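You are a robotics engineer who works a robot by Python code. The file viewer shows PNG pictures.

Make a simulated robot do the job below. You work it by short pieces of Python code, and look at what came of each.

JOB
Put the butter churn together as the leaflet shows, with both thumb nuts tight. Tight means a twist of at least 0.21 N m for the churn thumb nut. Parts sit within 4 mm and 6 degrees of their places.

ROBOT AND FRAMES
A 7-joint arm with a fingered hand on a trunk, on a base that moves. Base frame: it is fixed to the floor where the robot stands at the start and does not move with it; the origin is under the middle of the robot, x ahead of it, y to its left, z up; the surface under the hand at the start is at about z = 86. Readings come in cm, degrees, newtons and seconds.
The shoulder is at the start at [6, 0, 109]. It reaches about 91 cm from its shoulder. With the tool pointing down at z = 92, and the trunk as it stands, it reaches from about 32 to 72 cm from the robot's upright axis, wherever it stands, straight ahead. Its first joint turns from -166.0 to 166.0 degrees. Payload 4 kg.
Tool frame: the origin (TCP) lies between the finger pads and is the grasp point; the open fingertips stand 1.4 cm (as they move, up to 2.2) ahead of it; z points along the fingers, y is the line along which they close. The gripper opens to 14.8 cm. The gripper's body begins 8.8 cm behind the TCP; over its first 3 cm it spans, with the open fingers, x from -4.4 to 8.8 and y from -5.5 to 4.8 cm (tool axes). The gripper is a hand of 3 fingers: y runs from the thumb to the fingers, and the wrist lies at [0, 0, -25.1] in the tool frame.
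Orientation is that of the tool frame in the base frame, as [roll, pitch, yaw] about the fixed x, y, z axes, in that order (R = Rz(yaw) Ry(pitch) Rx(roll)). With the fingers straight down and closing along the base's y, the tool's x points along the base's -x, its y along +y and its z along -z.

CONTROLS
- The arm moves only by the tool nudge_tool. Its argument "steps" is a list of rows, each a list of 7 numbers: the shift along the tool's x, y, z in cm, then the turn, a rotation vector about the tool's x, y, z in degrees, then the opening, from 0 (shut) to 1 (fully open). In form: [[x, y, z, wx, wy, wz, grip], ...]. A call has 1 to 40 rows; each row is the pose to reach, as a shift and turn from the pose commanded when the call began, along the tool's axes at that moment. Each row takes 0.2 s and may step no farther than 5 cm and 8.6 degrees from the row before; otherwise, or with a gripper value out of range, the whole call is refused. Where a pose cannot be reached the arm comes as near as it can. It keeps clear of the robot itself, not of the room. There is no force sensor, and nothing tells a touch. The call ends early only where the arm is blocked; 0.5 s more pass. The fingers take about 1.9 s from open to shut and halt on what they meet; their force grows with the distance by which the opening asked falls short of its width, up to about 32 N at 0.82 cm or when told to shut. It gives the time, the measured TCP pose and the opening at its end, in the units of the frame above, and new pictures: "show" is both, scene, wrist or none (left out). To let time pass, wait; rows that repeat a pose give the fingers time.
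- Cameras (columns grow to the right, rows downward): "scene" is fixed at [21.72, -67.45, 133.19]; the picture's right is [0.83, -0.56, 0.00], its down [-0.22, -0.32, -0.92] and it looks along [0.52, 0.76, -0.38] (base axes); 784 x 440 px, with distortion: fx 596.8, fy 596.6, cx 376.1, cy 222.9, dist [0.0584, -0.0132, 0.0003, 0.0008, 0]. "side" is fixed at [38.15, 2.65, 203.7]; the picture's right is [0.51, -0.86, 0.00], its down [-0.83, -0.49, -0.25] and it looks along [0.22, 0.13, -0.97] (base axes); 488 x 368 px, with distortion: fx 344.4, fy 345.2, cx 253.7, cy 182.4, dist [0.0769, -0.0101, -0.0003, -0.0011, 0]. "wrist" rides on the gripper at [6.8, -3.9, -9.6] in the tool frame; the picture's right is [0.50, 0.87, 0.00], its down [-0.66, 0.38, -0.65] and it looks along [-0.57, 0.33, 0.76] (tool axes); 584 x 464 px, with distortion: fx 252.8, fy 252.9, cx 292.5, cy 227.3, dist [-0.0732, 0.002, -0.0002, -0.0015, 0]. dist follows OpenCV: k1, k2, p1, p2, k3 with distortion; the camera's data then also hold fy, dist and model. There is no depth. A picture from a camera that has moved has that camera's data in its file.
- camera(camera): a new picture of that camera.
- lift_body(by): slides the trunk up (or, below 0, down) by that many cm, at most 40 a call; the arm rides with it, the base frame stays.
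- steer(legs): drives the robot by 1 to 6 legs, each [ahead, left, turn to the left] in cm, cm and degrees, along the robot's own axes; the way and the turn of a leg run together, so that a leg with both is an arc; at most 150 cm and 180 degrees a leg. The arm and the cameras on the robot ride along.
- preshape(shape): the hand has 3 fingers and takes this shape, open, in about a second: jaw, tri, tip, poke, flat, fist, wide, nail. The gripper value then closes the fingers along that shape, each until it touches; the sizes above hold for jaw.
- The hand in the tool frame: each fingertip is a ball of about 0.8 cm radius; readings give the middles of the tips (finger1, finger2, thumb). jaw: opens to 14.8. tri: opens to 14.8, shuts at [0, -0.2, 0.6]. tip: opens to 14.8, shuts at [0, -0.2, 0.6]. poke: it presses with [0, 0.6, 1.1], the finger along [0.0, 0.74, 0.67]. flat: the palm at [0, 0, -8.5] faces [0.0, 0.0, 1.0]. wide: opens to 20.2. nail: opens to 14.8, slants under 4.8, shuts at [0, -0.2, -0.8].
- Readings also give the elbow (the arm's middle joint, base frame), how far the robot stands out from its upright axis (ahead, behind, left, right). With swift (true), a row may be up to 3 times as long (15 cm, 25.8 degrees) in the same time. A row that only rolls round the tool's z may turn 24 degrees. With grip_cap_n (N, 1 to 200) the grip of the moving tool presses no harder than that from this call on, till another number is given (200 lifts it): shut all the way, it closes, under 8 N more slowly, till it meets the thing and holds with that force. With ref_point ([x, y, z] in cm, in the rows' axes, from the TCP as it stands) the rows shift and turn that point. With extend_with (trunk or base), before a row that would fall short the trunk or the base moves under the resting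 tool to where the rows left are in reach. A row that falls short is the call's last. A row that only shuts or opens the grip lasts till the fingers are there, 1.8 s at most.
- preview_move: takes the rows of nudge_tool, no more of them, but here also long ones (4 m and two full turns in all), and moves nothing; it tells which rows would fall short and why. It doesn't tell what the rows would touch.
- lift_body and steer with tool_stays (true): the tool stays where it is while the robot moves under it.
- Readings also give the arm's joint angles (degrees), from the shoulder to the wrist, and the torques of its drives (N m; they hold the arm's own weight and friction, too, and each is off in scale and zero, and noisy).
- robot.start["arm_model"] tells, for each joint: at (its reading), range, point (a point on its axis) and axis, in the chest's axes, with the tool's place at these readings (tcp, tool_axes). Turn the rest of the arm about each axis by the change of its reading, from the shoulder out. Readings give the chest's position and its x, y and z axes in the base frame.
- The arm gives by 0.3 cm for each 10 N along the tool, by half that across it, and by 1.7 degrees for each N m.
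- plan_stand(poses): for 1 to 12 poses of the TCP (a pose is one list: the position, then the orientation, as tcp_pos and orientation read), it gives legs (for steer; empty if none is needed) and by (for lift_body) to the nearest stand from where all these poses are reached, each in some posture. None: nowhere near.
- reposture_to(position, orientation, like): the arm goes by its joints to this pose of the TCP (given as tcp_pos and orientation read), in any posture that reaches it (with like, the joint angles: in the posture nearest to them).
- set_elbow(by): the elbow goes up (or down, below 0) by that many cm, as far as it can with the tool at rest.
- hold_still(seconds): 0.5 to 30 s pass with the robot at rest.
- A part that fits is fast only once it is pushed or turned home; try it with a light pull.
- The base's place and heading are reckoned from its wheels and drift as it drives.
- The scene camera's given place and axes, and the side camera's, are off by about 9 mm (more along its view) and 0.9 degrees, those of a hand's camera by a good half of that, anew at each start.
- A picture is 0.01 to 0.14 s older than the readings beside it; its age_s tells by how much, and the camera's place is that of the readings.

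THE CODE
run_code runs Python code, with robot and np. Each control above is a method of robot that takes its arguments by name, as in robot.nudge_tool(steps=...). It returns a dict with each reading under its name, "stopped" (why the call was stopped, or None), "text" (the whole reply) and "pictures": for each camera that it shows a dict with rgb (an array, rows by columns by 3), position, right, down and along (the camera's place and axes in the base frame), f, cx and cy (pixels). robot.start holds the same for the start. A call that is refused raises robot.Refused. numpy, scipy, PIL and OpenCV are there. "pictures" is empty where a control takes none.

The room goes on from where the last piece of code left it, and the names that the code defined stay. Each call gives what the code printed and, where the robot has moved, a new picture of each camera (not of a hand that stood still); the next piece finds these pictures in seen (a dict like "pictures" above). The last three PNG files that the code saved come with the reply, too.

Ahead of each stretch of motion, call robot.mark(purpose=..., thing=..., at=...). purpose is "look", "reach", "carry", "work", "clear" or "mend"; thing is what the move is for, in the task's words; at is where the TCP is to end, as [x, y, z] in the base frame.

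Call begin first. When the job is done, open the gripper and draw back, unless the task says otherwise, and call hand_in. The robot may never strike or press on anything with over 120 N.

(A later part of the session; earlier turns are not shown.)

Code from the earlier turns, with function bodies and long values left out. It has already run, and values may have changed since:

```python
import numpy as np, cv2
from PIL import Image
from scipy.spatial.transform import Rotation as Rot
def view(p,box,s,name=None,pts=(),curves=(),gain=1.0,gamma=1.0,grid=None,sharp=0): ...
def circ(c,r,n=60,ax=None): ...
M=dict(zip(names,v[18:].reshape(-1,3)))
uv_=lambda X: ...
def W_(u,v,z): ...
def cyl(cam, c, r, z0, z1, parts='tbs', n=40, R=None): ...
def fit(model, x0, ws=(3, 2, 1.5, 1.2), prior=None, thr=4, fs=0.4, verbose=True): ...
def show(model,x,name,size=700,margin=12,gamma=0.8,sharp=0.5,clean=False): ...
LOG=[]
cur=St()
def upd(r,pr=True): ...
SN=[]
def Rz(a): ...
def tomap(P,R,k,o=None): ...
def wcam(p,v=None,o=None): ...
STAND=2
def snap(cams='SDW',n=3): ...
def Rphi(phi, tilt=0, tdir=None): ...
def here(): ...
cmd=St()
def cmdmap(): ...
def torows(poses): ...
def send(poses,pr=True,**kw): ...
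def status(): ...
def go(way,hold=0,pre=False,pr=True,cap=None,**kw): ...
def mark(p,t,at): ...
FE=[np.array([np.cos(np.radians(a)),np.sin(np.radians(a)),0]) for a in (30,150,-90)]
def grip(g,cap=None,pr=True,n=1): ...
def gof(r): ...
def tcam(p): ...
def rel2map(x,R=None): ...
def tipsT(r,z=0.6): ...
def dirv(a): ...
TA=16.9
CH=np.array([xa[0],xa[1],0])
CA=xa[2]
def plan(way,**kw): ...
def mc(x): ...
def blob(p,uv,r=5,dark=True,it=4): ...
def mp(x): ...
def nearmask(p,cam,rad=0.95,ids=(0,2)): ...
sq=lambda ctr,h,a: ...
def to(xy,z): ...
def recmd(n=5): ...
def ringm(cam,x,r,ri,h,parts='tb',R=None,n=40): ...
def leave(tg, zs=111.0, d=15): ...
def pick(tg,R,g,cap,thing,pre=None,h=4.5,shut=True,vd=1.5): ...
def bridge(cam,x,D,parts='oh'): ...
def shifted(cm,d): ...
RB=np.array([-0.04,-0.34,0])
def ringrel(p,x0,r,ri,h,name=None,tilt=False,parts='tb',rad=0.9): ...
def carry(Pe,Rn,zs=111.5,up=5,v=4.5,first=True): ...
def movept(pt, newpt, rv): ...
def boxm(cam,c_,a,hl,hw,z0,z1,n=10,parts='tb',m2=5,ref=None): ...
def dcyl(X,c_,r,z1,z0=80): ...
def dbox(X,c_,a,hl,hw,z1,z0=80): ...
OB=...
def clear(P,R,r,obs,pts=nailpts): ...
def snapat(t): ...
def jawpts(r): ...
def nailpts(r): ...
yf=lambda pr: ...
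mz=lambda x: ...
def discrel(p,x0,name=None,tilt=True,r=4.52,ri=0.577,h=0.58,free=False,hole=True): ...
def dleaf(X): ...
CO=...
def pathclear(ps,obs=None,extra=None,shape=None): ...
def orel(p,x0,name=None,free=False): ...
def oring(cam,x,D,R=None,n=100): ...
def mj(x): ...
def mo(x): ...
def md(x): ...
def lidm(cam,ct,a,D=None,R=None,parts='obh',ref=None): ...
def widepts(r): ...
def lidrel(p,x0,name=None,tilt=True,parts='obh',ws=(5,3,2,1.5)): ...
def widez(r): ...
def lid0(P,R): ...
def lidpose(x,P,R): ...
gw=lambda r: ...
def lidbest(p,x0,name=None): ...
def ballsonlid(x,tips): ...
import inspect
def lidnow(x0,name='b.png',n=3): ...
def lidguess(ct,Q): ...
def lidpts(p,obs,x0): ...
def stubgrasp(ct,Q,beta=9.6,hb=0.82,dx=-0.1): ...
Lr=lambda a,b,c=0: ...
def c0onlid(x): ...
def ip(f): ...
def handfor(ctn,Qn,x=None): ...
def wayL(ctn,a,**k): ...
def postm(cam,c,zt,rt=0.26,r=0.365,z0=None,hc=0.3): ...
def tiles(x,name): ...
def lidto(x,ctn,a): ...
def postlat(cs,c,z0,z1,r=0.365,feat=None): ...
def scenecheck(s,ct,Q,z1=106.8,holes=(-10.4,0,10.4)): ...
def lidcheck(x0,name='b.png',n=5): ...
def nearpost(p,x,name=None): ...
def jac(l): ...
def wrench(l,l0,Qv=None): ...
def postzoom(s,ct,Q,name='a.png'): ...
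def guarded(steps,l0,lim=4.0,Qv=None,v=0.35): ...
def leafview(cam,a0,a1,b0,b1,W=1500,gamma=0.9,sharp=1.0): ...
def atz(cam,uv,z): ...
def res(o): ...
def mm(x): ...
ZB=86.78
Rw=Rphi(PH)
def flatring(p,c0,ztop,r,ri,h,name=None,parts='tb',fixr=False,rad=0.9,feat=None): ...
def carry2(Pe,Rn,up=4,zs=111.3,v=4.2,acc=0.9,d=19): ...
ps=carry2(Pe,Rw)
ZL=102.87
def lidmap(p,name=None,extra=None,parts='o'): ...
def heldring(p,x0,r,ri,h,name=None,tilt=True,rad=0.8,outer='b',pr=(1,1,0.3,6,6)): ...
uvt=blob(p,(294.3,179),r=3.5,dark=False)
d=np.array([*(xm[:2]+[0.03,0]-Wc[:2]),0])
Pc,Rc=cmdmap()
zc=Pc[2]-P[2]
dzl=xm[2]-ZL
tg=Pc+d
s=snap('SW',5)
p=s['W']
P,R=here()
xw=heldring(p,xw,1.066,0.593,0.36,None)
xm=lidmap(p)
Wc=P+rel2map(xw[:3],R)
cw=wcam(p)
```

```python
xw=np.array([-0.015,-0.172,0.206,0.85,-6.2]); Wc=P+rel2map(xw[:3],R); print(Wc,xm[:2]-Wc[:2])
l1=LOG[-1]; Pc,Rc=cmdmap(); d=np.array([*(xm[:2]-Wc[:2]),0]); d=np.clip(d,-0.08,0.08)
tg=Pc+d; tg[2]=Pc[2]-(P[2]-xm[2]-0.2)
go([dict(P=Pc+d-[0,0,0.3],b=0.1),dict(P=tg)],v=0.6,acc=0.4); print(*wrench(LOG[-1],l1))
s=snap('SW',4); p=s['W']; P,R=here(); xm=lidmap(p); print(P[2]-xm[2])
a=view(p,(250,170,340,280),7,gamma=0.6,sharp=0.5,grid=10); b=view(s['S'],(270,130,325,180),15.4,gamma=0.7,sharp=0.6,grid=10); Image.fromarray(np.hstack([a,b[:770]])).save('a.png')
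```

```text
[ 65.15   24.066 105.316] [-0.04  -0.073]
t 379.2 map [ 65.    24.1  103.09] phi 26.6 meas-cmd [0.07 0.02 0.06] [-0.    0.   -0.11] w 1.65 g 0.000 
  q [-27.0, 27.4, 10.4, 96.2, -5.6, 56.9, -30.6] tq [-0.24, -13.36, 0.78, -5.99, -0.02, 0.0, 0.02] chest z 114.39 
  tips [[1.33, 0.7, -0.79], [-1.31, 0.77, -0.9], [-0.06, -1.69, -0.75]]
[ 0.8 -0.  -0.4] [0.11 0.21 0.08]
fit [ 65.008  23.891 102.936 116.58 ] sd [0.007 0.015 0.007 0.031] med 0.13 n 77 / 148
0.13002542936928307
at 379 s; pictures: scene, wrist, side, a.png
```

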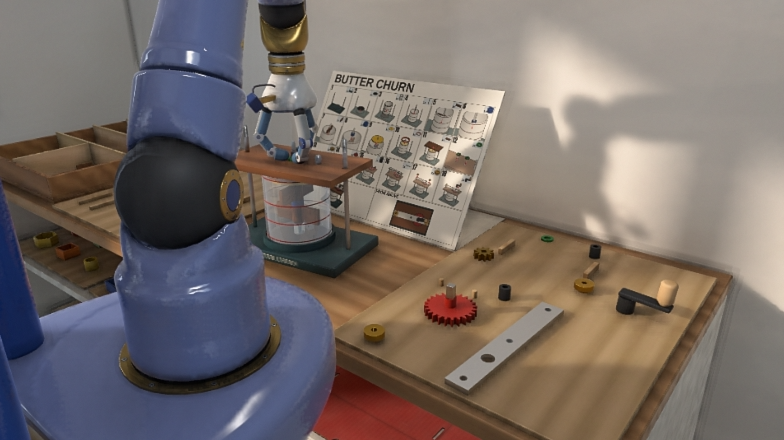

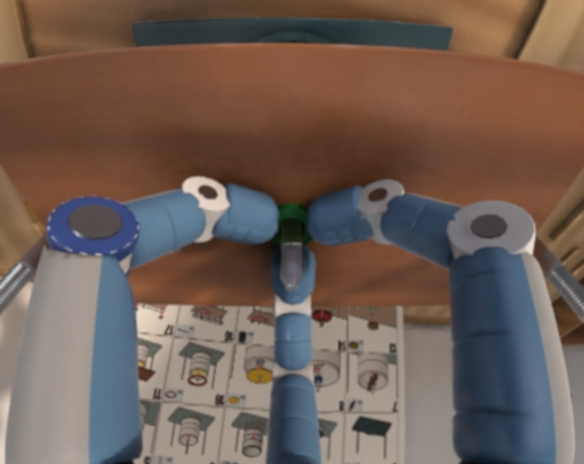

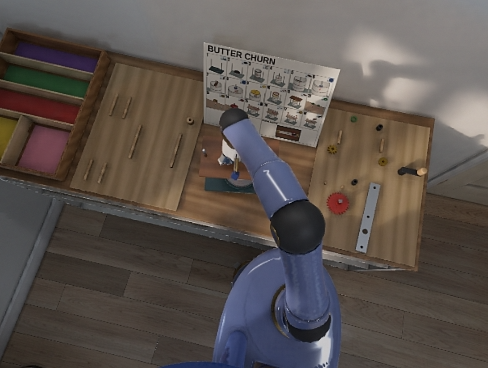

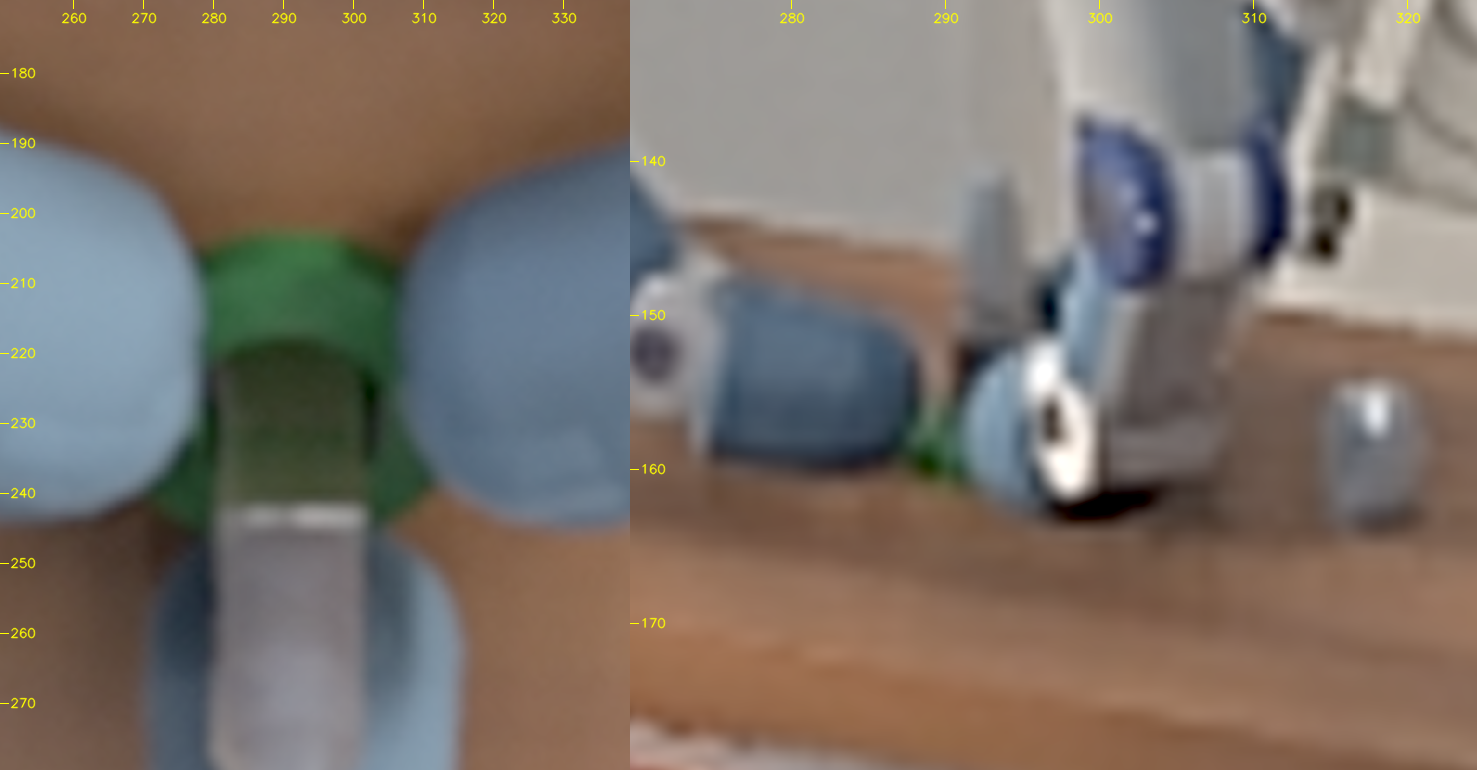

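```python
CHh=np.array([65.06,24.01,0])
gB=np.array(M['greenB'])+RB+[-0.1,0.02,0]; gB[2]=ZB+0.36
phB=TA+25; eB=dirv(phB); RBd=Rphi(phB,tilt=-1.5,tdir=phB)
tipT=FE[1]*5.5+[0,0,0.6]
def tcpfor(ball,R,t=tipT): return np.array(ball,float)-R@t
Pseat=tcpfor([gB[0],gB[1],ZB+0.97],RBd); print(Pseat,uv_(Pseat),np.round(Pseat+tipsT(5.5)@RBd.T,2))
OB.update(stick2=lambda X:dbox(X,W_(90.2,-27.3,0),TA,2.5,0.4,88.0)) if False else None
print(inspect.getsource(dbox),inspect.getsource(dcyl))
Pc,Rc=cmdmap()
way=[dict(P=Pc+[0,0,8],g=0.22,b=3.5),dict(P=W_(76,-20,110),R=Rphi(phB),g=0.4,b=8),dict(P=Pseat+[-1.5,-0.8,7],R=RBd,g=gof(5.5),b=3),dict(P=Pseat+[0,0,2.3])]
g0=cmd.g; cmd.g=0.22; ps=plan(way,v=4.2,acc=0.9); print(len(ps),pathclear(ps,shape='nail')); cmd.g=g0
print(robot.preview_move(steps=torows(ps+[(Pseat,RBd,0.6)]))['text'])
```

```text
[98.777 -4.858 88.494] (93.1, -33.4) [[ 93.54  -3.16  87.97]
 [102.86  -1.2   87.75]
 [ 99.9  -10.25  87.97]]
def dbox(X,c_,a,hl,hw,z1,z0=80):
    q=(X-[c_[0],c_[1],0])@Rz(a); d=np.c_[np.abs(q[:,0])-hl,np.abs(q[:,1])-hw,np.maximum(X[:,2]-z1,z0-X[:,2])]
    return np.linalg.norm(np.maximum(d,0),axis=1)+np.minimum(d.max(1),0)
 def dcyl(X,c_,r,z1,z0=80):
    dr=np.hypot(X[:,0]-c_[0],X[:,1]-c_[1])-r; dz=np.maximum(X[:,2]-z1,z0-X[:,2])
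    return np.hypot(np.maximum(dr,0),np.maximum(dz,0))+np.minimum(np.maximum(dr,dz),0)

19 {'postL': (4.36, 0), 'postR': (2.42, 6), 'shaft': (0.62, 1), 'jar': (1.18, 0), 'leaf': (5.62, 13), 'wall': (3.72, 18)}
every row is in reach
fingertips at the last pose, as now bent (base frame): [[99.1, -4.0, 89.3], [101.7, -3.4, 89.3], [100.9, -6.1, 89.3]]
at 379 s; pictures: scene, wrist, side
```

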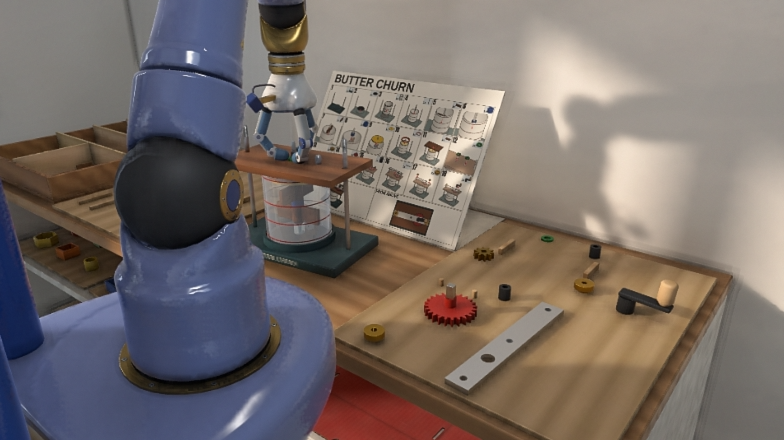

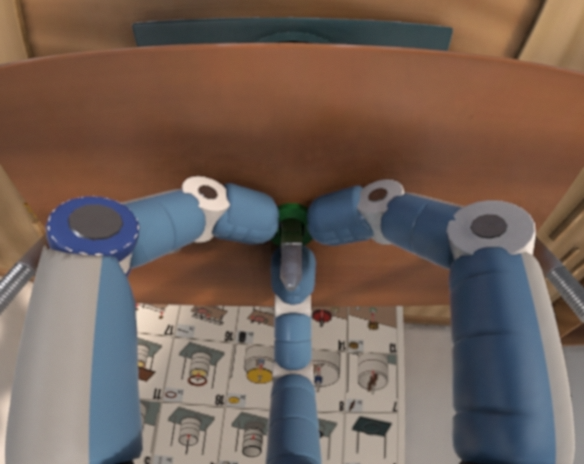

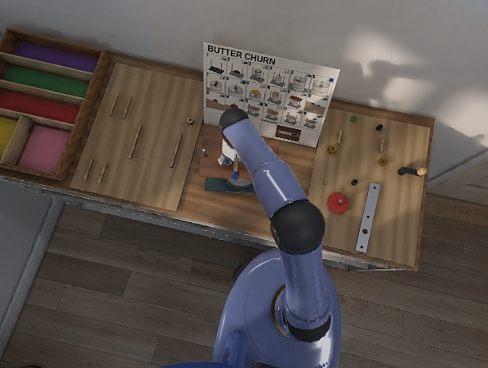

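```python
mark('clear','green washer',Pc+[0,0,8]); grip(0.22,cap=5,pr=False)
mark('reach','green washer',Pseat); send(ps)
s=snap(n=5); p=s['W']; P,R=here(); xB=flatring(p,gB,ZB+0.36,1.066,0.593,0.36,'a.png',fixr=False)
ball_=P+R@p['tips'][1]; print(ball_,P+R@tipT,xB[:2]-ball_[:2])
view(s['S'],(270,130,355,185),12,'b.png',gamma=0.7,sharp=0.6,grid=10);
```

```text
t 384.8 map [98.79 -4.76 90.77] phi 42.0 meas-cmd [ 0.02  0.09 -0.02] [-0.03 -0.11  0.08] w 9.32 g 0.635 
  q [10.0, 68.8, 3.9, 40.8, -4.8, 71.6, -92.4] tq [-0.22, -21.05, 0.35, -6.57, -0.05, -0.04, 0.01] chest z 114.39 
  tips [[4.77, 2.68, 0.54], [-4.72, 2.69, 0.6], [0.06, -5.54, 0.62]]
fit [102.726  -1.359   1.007   1.013] sd [0.011 0.012 0.01  0.014] med 0.24 n 50 / 80
[102.809  -1.136  89.974] [102.838  -1.068  89.972] [-0.083 -0.223]
at 385 s; pictures: scene, wrist, side, a.png, b.png
```

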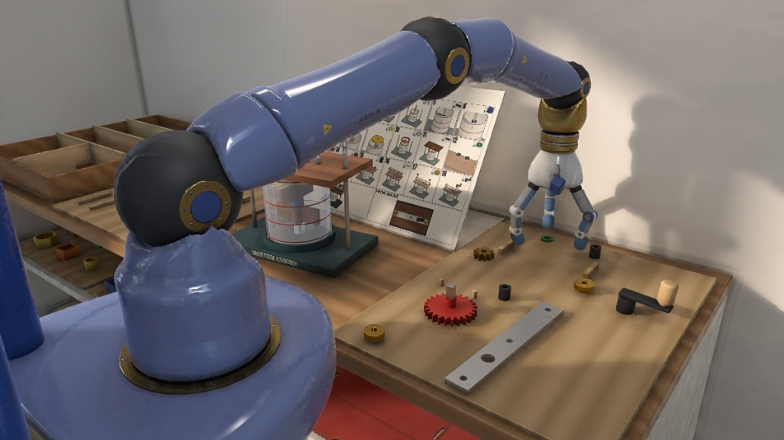

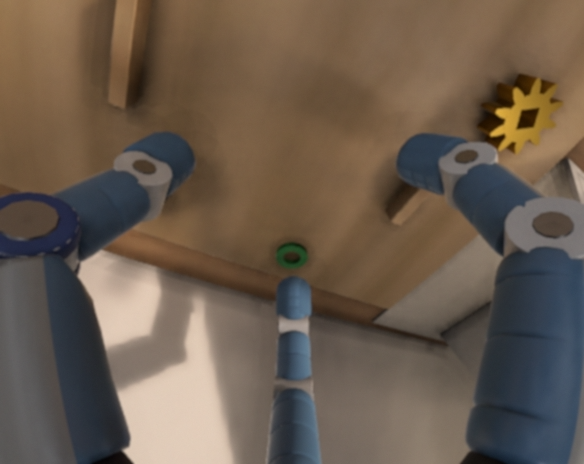

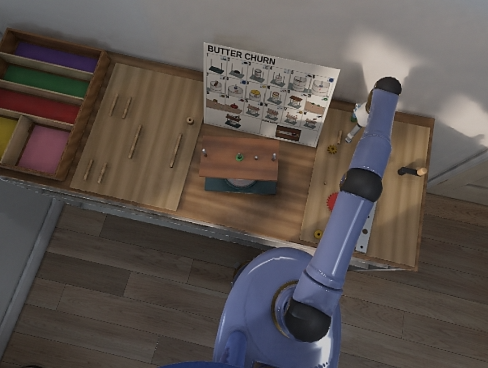

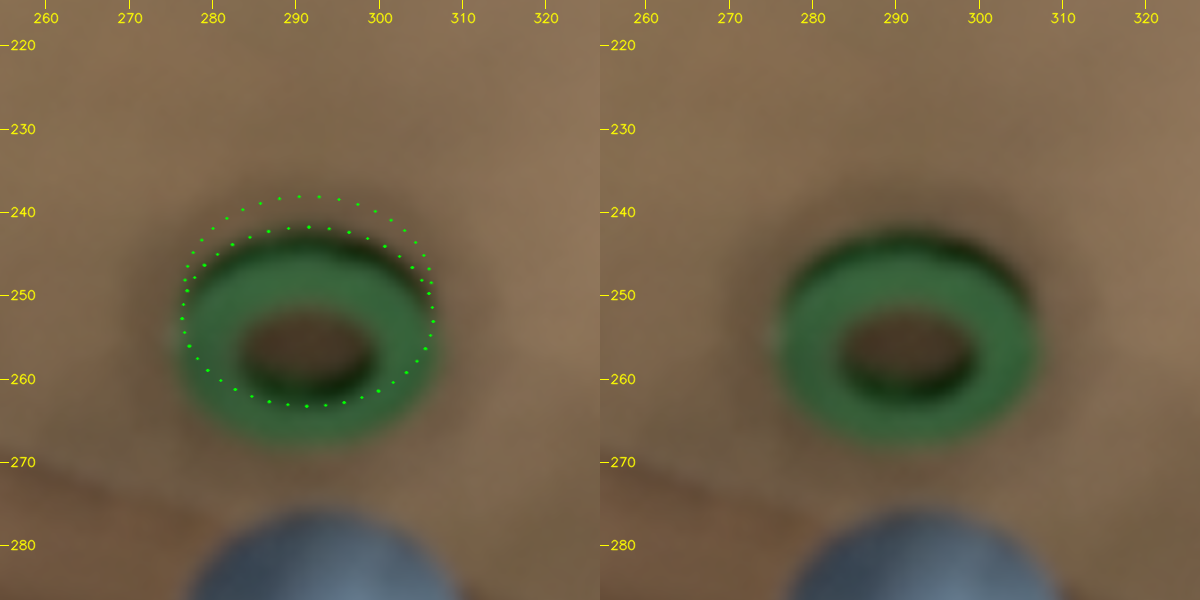

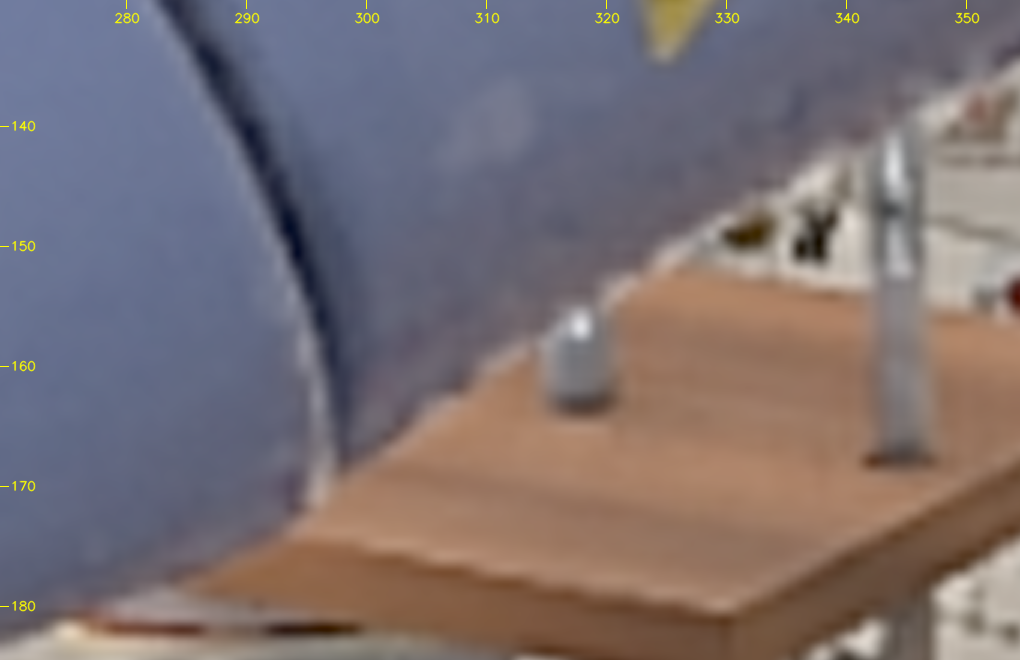

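```python
def flatring(p,c0,ztop,r,ri,h,name=None,parts='tb',fixr=False,rad=0.9,ws=(3,2,1.5)):
    cw=wcam(p); nearmask(p,tcam(p),rad)
    def mm(x): return ringm(cw,[x[0],x[1],ztop],x[2],x[3],h,parts)
    best=None
    for dx in (-0.4,-0.2,0,0.2,0.4):
        for dy in (-0.4,-0.2,0,0.2,0.4):
            x=fit(mm,[c0[0]+dx,c0[1]+dy,r,ri],ws=(3,1.5),thr=3,prior=[1,1,0.003,0.003],verbose=False); sc=sum(e[2].sum() for e in fit.E)
            if best is None or sc>best[0]: best=(sc,x)
    x=fit(mm,best[1],ws=(2,1.5),thr=3,prior=[1,1]+([0.003,0.003] if fixr else [0.1,0.1]))
    if name: show(mm,x,name,600,margin=20,clean=True)
    return x
cw=wcam(p); xB=flatring(p,atz(cw,(291.5,257),ZB+0.36),ZB+0.36,1.066,0.593,0.36,'a.png'); print(xB[:2]-ball_[:2],xB[:2]-(P+R@tipT)[:2])
# the fingertip as the camera sees it
ct_=tcam(p); print(ct_.proj(circ(Rphi(0)@p['tips'][1],0.85,12,Rphi(0)@p['tips'][1]-ct_.pos)).min(0),ct_.proj(Rphi(0)@p['tips'][1]))
```

```text
fit [103.04   -1.078   1.082   0.567] sd [0.009 0.008 0.007 0.012] med 0.17 n 76 / 80
[0.231 0.057] [ 0.201 -0.01 ]
[278.848 275.286] [292.868 289.412]
at 385 s; pictures: a.png
```

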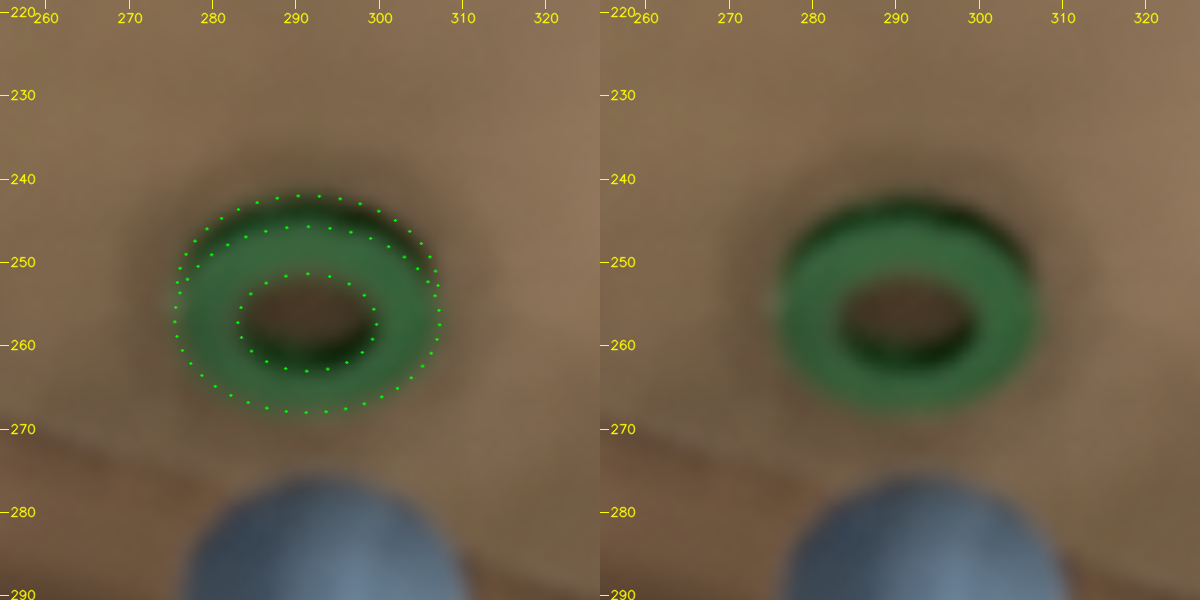

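```python
Pc,Rc=cmdmap(); l1=LOG[-1]; tg=Pc+[0.2,0.02,0]; tg[2]=Pc[2]-(ball_[2]-87.72)
mark('reach','green washer',tg)
go([dict(P=tg+[0,0,0.9],b=0.3),dict(P=tg,v=0.45)],v=1.0,acc=0.6,pr=False); F,_=wrench(LOG[-1],l1); print(cur.P[2],F); l1b=LOG[-1]
for k in range(3):
    if F[2]>1.3: break
    Pc,Rc=cmdmap(); send([(Pc-[0,0,0.1],Rc,cmd.g)],pr=False); F,_=wrench(LOG[-1],l1b); print(cur.P[2],F)
status(); s=snap('SW',4); P,R=here(); print(np.round(P+s['W']['tips']@R.T,2))
a=view(s['W'],(255,250,330,325),9,gamma=0.6,sharp=0.5,grid=10); b=view(s['S'],(530,215,570,255),16.875,gamma=0.7,sharp=0.6,grid=10); Image.fromarray(np.hstack([a,b])).save('a.png')
```

```text
88.6 [ 0.2 -0.1 -0.1]
88.45 [0.  0.5 0.9]
88.4 [-0.1 -0.2  2.1]
t 387.0 map [99.03 -4.9  88.4 ] phi 42.1 meas-cmd [ 0.06 -0.07  0.06] [ 0.13 -0.38  0.18] w 9.35 g 0.635 
  q [10.0, 71.6, 4.0, 39.4, -4.8, 70.1, -92.5] tq [-0.5, -19.68, 0.4, -5.91, -0.03, -0.01, -0.01] chest z 114.39 
  tips [[4.77, 2.68, 0.54], [-4.72, 2.69, 0.6], [0.06, -5.54, 0.62]]
[[ 93.79  -3.16  88.03]
 [103.07  -1.16  87.79]
 [100.12 -10.21  87.98]]
at 387 s; pictures: scene, wrist, side, a.png
```

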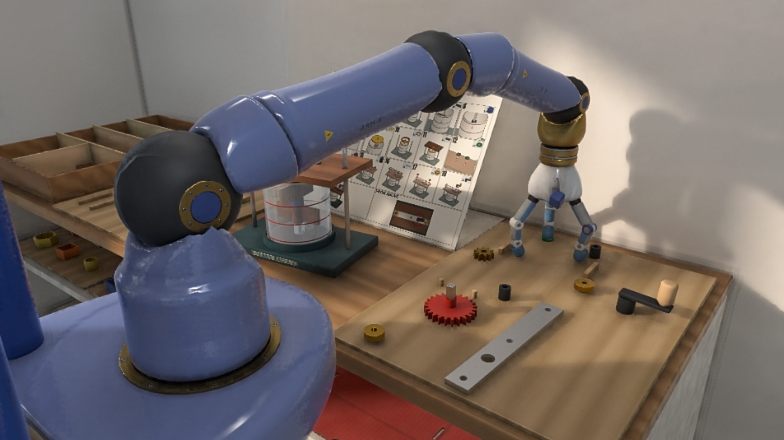

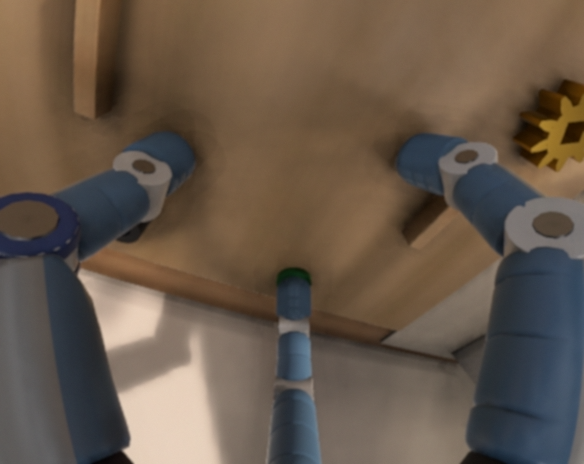

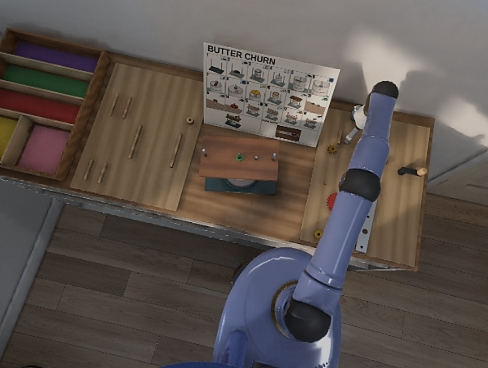

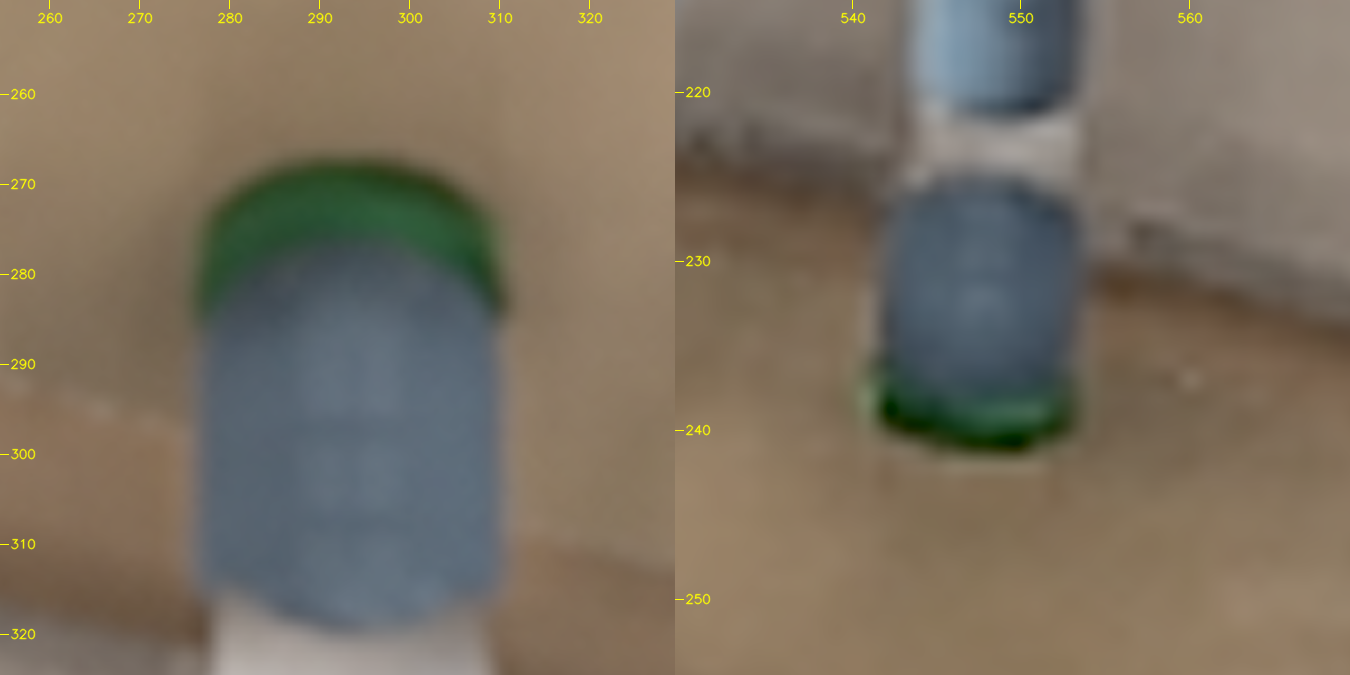

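```python
Pc,Rc=cmdmap(); dD=-4.8*dirv(TA+10); mark('work','green washer',Pc+dD)
go([dict(P=Pc+dD)],v=1.0,acc=0.5); print(*wrench(LOG[-1],l1b))
s=snap('SW',2); P,R=here(); ball_=P+R@s['W']['tips'][1]; print(ball_,uv_(ball_))
green=lambda im:((im[...,1].astype(int)-im[...,0])>12)&((im[...,1].astype(int)-im[...,2])>8)
m=green(s['W']['rgb']); yy,xx=np.nonzero(m); print(len(xx),xx.mean(),yy.mean())
if len(xx)>60 and abs(yy.mean()-274)<6:
    gB2=np.array([ball_[0],ball_[1],ZB+0.36]); Pc,Rc=cmdmap(); Rw2=Rphi(TA+35)
    tg=np.array([gB2[0],gB2[1],ZB+3.0]); mark('reach','green washer',[gB2[0],gB2[1],ZB])
    go([dict(P=Pc+[0,0,1.6],b=0.8),dict(P=tg+[0,0,0.3],R=Rw2,g=0.22,b=0.2),dict(P=tg)],v=2.0,acc=0.8)
    s=snap('SW',5); p=s['W']; xB=flatring(p,gB2,ZB+0.36,1.066,0.593,0.36,'a.png'); P,R=here(); print(P,xB[:2]-P[:2])
```

```text
t 388.6 map [94.78 -6.92 88.38] phi 42.1 meas-cmd [0.08 0.09 0.04] [ 0.15 -0.48  0.18] w 9.39 g 0.635 
  q [12.3, 60.0, 4.0, 63.1, -5.1, 57.9, -92.9] tq [-0.04, -18.32, 0.13, -5.98, -0.15, 0.15, -0.05] chest z 114.39 
  tips [[4.77, 2.68, 0.54], [-4.57, 2.78, 0.62], [0.06, -5.54, 0.62]]
[-1.2  0.4  3.4] [ 0.02 -0.47 -0.04]
[98.579 -3.317 87.713] (93.4, -31.8)
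211 294.4454976303318 273.29857819905214
t 390.5 map [98.59 -3.33 89.72] phi 51.7 meas-cmd [ 0.01 -0.02 -0.06] [-0.04  0.09 -0.23] w 3.59 g 0.220 
  q [10.0, 68.6, 6.6, 43.1, -6.7, 68.7, -100.2] tq [0.03, -20.96, 0.62, -6.41, -0.02, -0.1, -0.02] chest z 114.39 
  tips [[2.1, 1.13, -0.94], [-1.96, 1.14, -0.88], [0.03, -2.94, -0.59]]
fit [98.8   -3.34   1.077  0.596] sd [0.005 0.005 0.005 0.007] med 0.17 n 79 / 80
[98.695 -3.294 89.646] [ 0.105 -0.046]
at 390 s; pictures: scene, wrist, side, a.png
```

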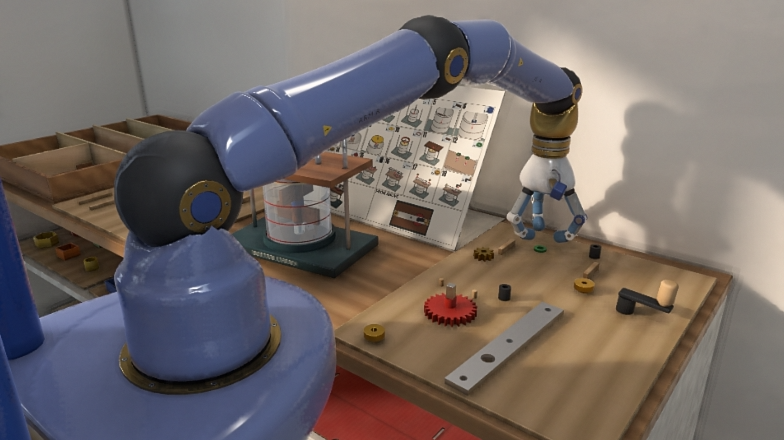

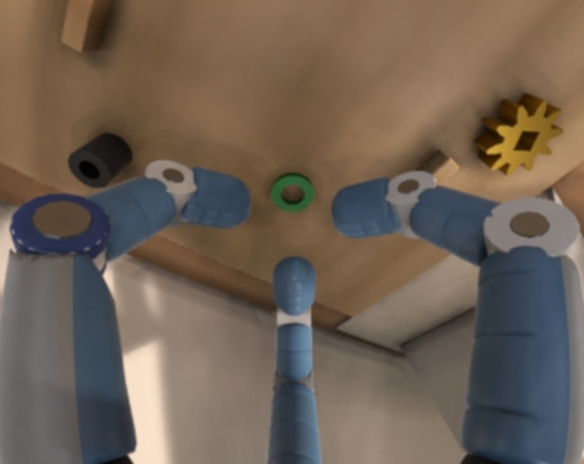

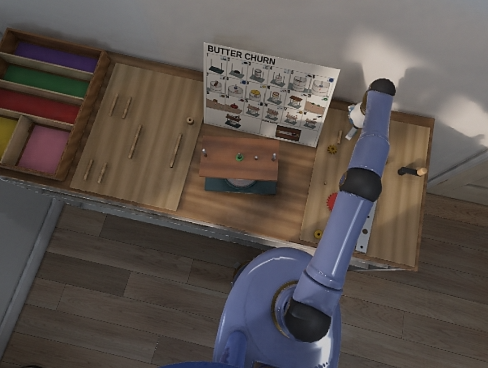

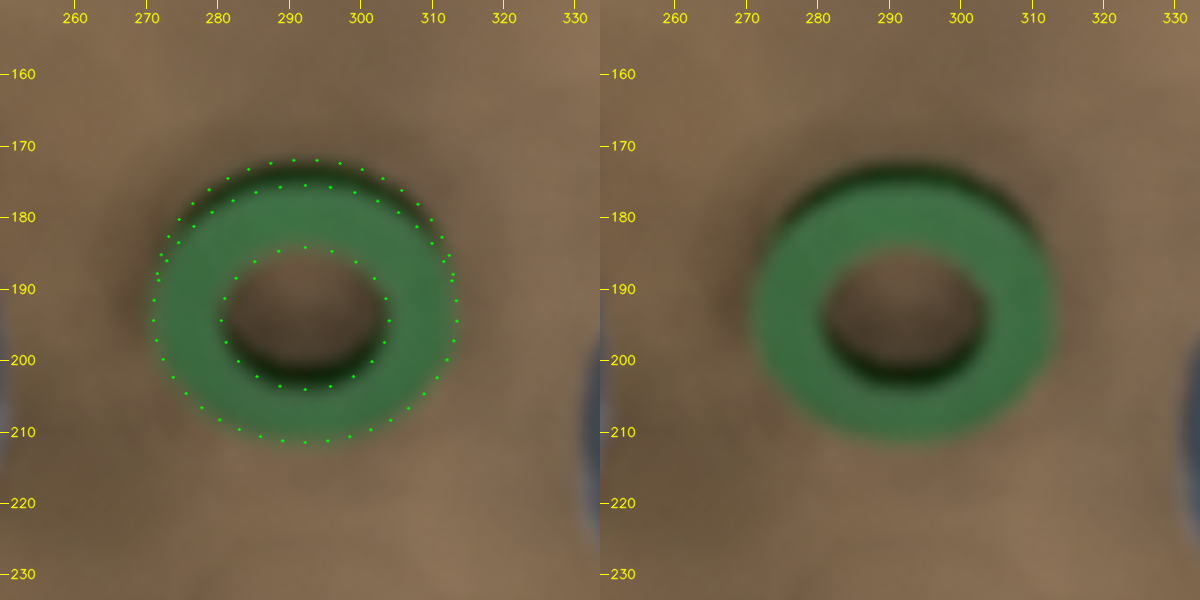

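```python
cw=wcam(p)
for uv in [(447,158),(459,168),(438,150)]: print(uv,uv_(atz(cw,uv,88.0)))
q=[s_['W'] for s_ in SN if 'W' in s_ and s_['W']['clock']==369.2][-1]; c2=wcam(q)
a=view(q,(330,280,450,380),6,gamma=0.7,sharp=0.5,grid=10); b=view(p,(410,80,570,213),4.5,gamma=0.7,sharp=0.5,grid=10); Image.fromarray(np.hstack([a[:598],b[:598]])).save('a.png')
OB['stick2']=lambda X:dbox(X,W_(90.1,-27.35,0),TA,2.6,0.45,88.0)
tg=np.array([xB[0],xB[1],ZB]); print(clear(tg,Rw2,2.65,OB),clear(tg,Rw2,2.65,{k:CO[k] for k in('leaf','wall')}))
```

```text
(447, 158) (87.7, -27.9)
(459, 168) (87.6, -27.0)
(438, 150) (87.7, -28.5)
{'stick1': 3.81, 'nutB': 9.02, 'blkB': 1.95, 'stick2': 1.22} {'leaf': 8.67, 'wall': 4.49}
at 390 s; pictures: a.png
```

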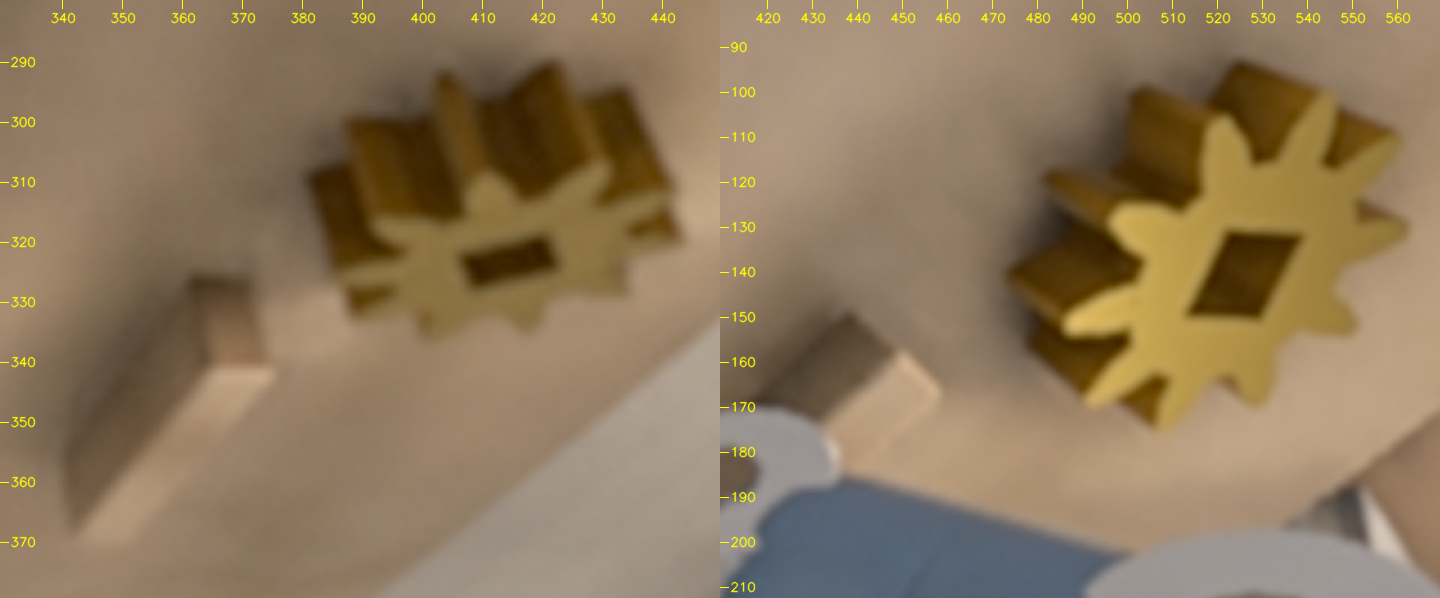

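```python
P,R=here(); Pc,Rc=cmdmap(); zc=Pc[2]-(P[2]+cur.P[2])/2
dxy=xB[:2]-(P[:2]+tomap(cur.P,cur.R,STAND)[0][:2])/2
tg=np.array([Pc[0]+xB[0]-P[0],Pc[1]+xB[1]-P[1],86.9+zc]); mark('reach','green washer',tg)
go([dict(P=tg+[0,0,1.0],g=0.245,b=0.4),dict(P=tg,v=0.45)],v=1.3,acc=0.7); l1=LOG[-1]; print(*wrench(LOG[-1],LOG[-2]))
s=snap('W',3); x2=flatring(s['W'],xB,ZB+0.36,1.066,0.593,0.36,'a.png'); P,R=here(); print(P,x2[:2]-P[:2])
T=np.array(cur.r['fingertips']); rr=[t[:2]@e[:2] for t,e in zip(T,FE)]; print(rr)
```

```text
t 391.8 map [98.7  -3.34 86.93] phi 51.7 meas-cmd [ 0.02  0.02 -0.07] [-0.04  0.09 -0.23] w 3.53 g 0.245 
  q [10.0, 71.5, 6.5, 42.2, -6.8, 66.7, -100.2] tq [-0.27, -21.39, 0.69, -6.32, -0.03, -0.11, -0.03] chest z 114.39 
  tips [[2.18, 1.3, -0.72], [-2.21, 1.3, -0.82], [-0.01, -2.59, -0.76]]
[ 0.3 -0.3 -0.3] [ 0.09  0.09 -0.01]
fit [98.746 -3.389  1.095  0.6  ] sd [0.005 0.005 0.004 0.006] med 0.15 n 79 / 80
[98.714 -3.431 87.062] [0.032 0.042]
[np.float64(2.5379353802500764), np.float64(2.5639161423636097), np.float64(2.59)]
at 392 s; pictures: scene, wrist, side, a.png
```

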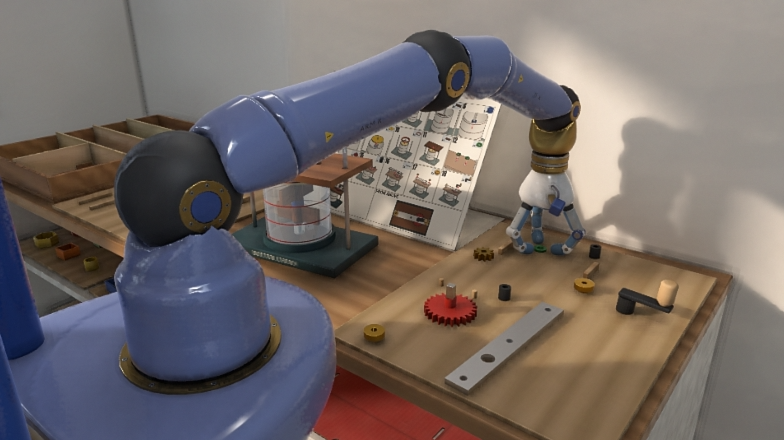

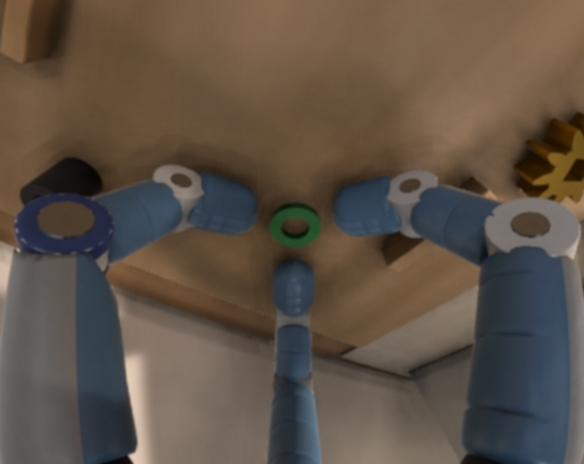

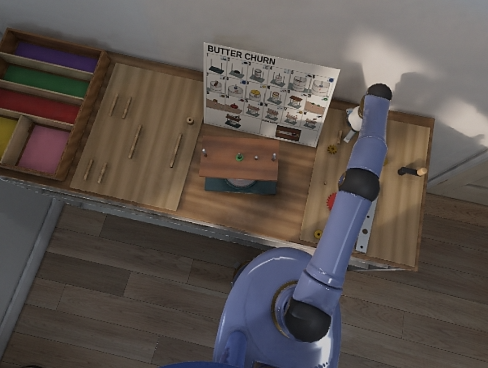

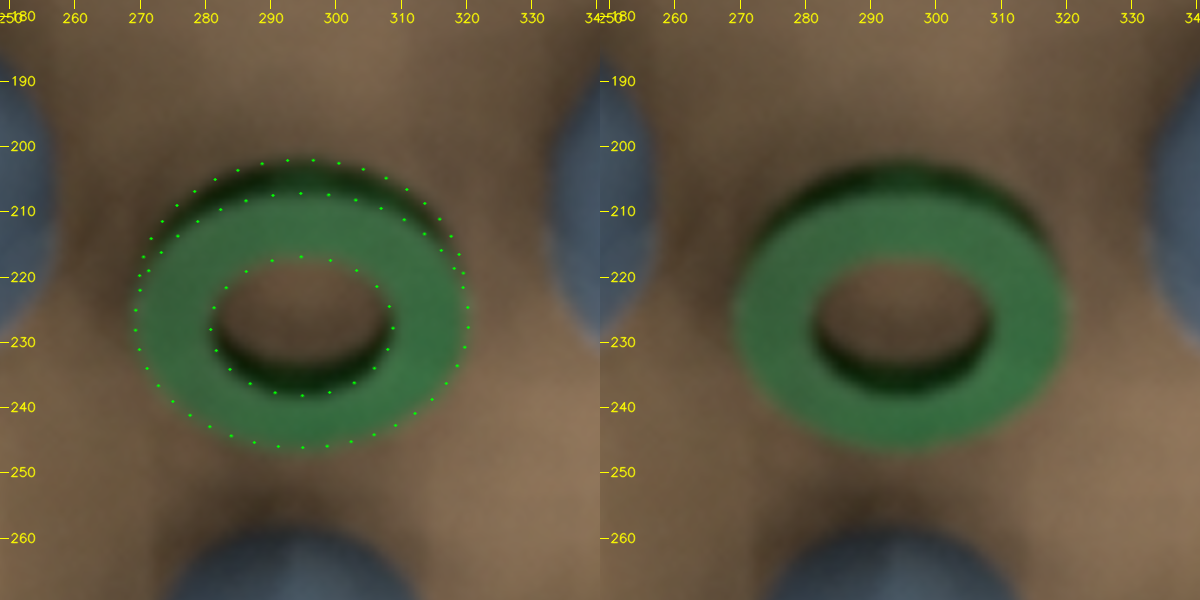

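```python
Pc,Rc=cmdmap(); Pc=Pc+[0.03,0.03,-0.05]
for k in range(4):
    Pc=Pc-[0,0,0.13]; send([(Pc,Rc,cmd.g)],pr=False); F,_=wrench(LOG[-1],l1); print('z %.2f'%cur.P[2],'cmd %.2f'%Pc[2],F)
    if F[2]>2.0: break
grip(0,cap=5,pr=False); upd(robot.hold_still(seconds=0.8),False); status(); print(*wrench(LOG[-1],l1))
s=snap('W',2); a=view(s['W'],(230,170,360,290),6,gamma=0.7,sharp=0.5,grid=10)
T=np.array(cur.r['fingertips']); rr=[t[:2]@e[:2] for t,e in zip(T,FE)]; print(rr)
if max(rr)<1.85:
    Pc,Rc=cmdmap(); mark('carry','green washer',Pc+[0,0,2.8])
    send([(Pc+[0,0,z],Rc,0.0) for z in (0.4,1.2,2.0,2.8)],grip_cap_n=5)
s=snap('W',3); b=view(s['W'],(230,170,360,290),6,gamma=0.7,sharp=0.5,grid=10); Image.fromarray(np.hstack([a,b])).save('a.png')
```

```text
z 86.81 cmd 86.82 [-0.2  0.2  0.4]
z 86.77 cmd 86.69 [-1.  -0.   2.7]
t 394.4 map [98.61 -3.26 86.85] phi 51.7 meas-cmd [-0.1   0.07  0.16] [-0.04  0.09 -0.23] w 1.81 g 0.000 
  q [9.9, 71.9, 6.5, 41.9, -6.8, 66.6, -100.2] tq [-0.18, -19.07, 0.44, -6.03, -0.1, -0.06, -0.03] chest z 114.39 
  tips [[1.25, 0.83, -0.84], [-1.41, 0.66, -0.88], [0.05, -1.68, -0.9]]
[-0.8  0.1  2.6] [ 0.05 -0.2   0.  ]
[np.float64(1.4975317547305484), np.float64(1.5510958193360587), np.float64(1.68)]
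t 395.7 map [98.89 -3.27 89.45] phi 51.7 meas-cmd [ 0.18  0.06 -0.04] [-0.04  0.09 -0.23] w 1.74 g 0.000 
  q [10.0, 69.1, 6.7, 42.4, -6.8, 68.9, -100.2] tq [-0.51, -20.23, 0.65, -6.72, -0.03, 0.04, 0.01] chest z 114.39 
  tips [[1.25, 0.83, -0.84], [-1.34, 0.64, -0.91], [0.01, -1.65, -0.93]]
at 396 s; pictures: scene, wrist, side, a.png
```

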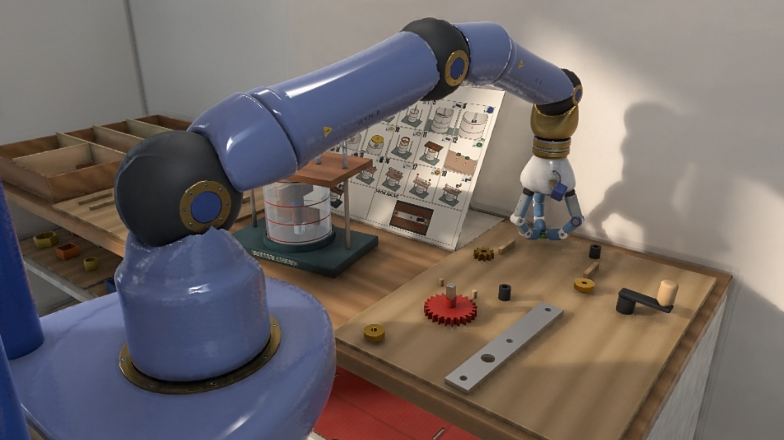

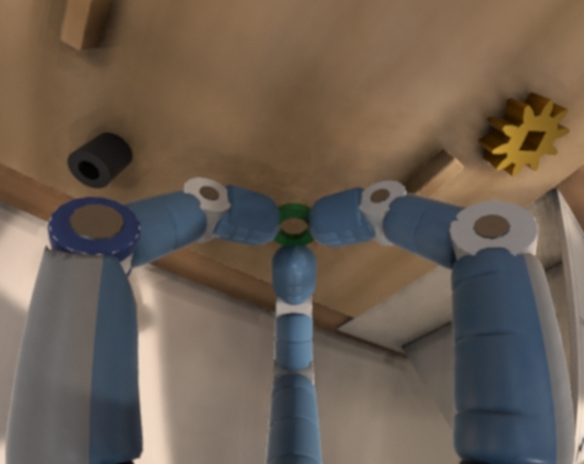

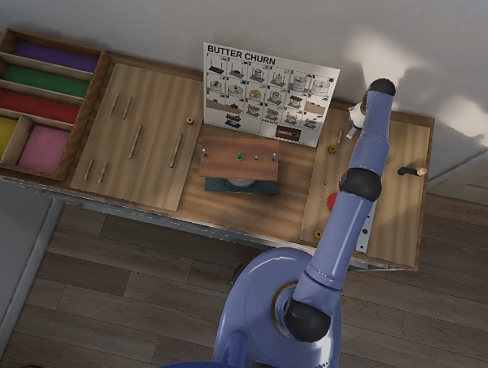

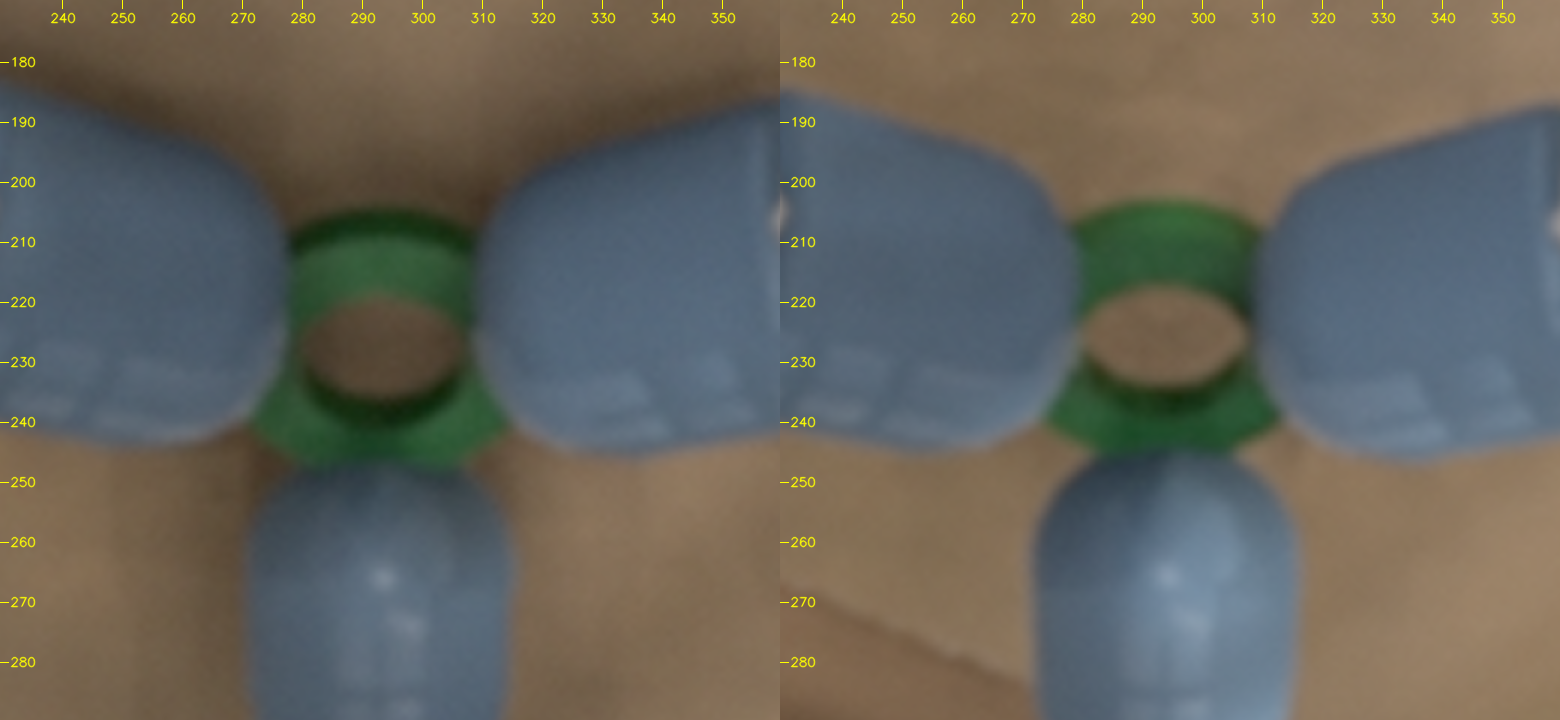

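```python
Lh=lambda x,y,z:np.array([CHh[0],CHh[1],0])+Rz(CA-0.2)@np.array([x,y,z])
ST=Lh(5.14,0,0); Pc,Rc=cmdmap()
way=[dict(P=Pc+[-1.5,-0.5,3.5],b=2.5),dict(P=W_(77,-21,110),R=Rw,b=8),dict(P=np.array([ST[0]+0.8,ST[1]-1.5,111.3]),b=2.5),dict(P=np.array([ST[0]-0.08,ST[1]-0.1,107.3]))]
ps=plan(way,v=4.0,acc=0.85); pc_=pathclear(ps,shape='nail'); print(len(ps),pc_)
if min(v[0] for v in pc_.values())>0.8:
    mark('carry','green washer',[ST[0],ST[1],103.0]); send(ps)
    s=snap(n=6); p=s['W']; P,R=here(); xm=lidmap(p,'a.png'); xw=heldring(p,[0,0,0.2,0,0],1.08,0.596,0.36,'b.png')
    view(p,(240,130,350,270),6,'c.png',gamma=0.7,sharp=0.5,grid=10)
```

```text
17 {'postL': (10.16, 16), 'postR': (1.66, 16), 'shaft': (2.36, 16), 'jar': (5.2, 16), 'leaf': (5.43, 4), 'wall': (5.09, 0)}
t 399.5 map [ 67.32  19.38 107.21] phi 26.6 meas-cmd [ 0.05  0.07 -0.09] [ 0.01  0.2  -0.11] w 1.73 g 0.000 
  q [-21.4, 21.2, 9.5, 97.3, -3.8, 61.9, -38.0] tq [-0.25, -11.72, 0.71, -6.14, 0.04, -0.06, -0.01] chest z 114.41 
  tips [[1.27, 0.72, -0.92], [-1.34, 0.64, -0.91], [0.07, -1.74, -0.88]]
fit [ 65.084  24.079 102.834 116.556] sd [0.005 0.007 0.01  0.041] med 0.15 n 71 / 148
fit [ 0.035 -0.131  0.117  0.732 -1.556] sd [0.083 0.008 0.104 0.916 0.915] med 0.15 n 44 / 60
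at 399 s; pictures: scene, wrist, side, a.png, b.png, c.png
```

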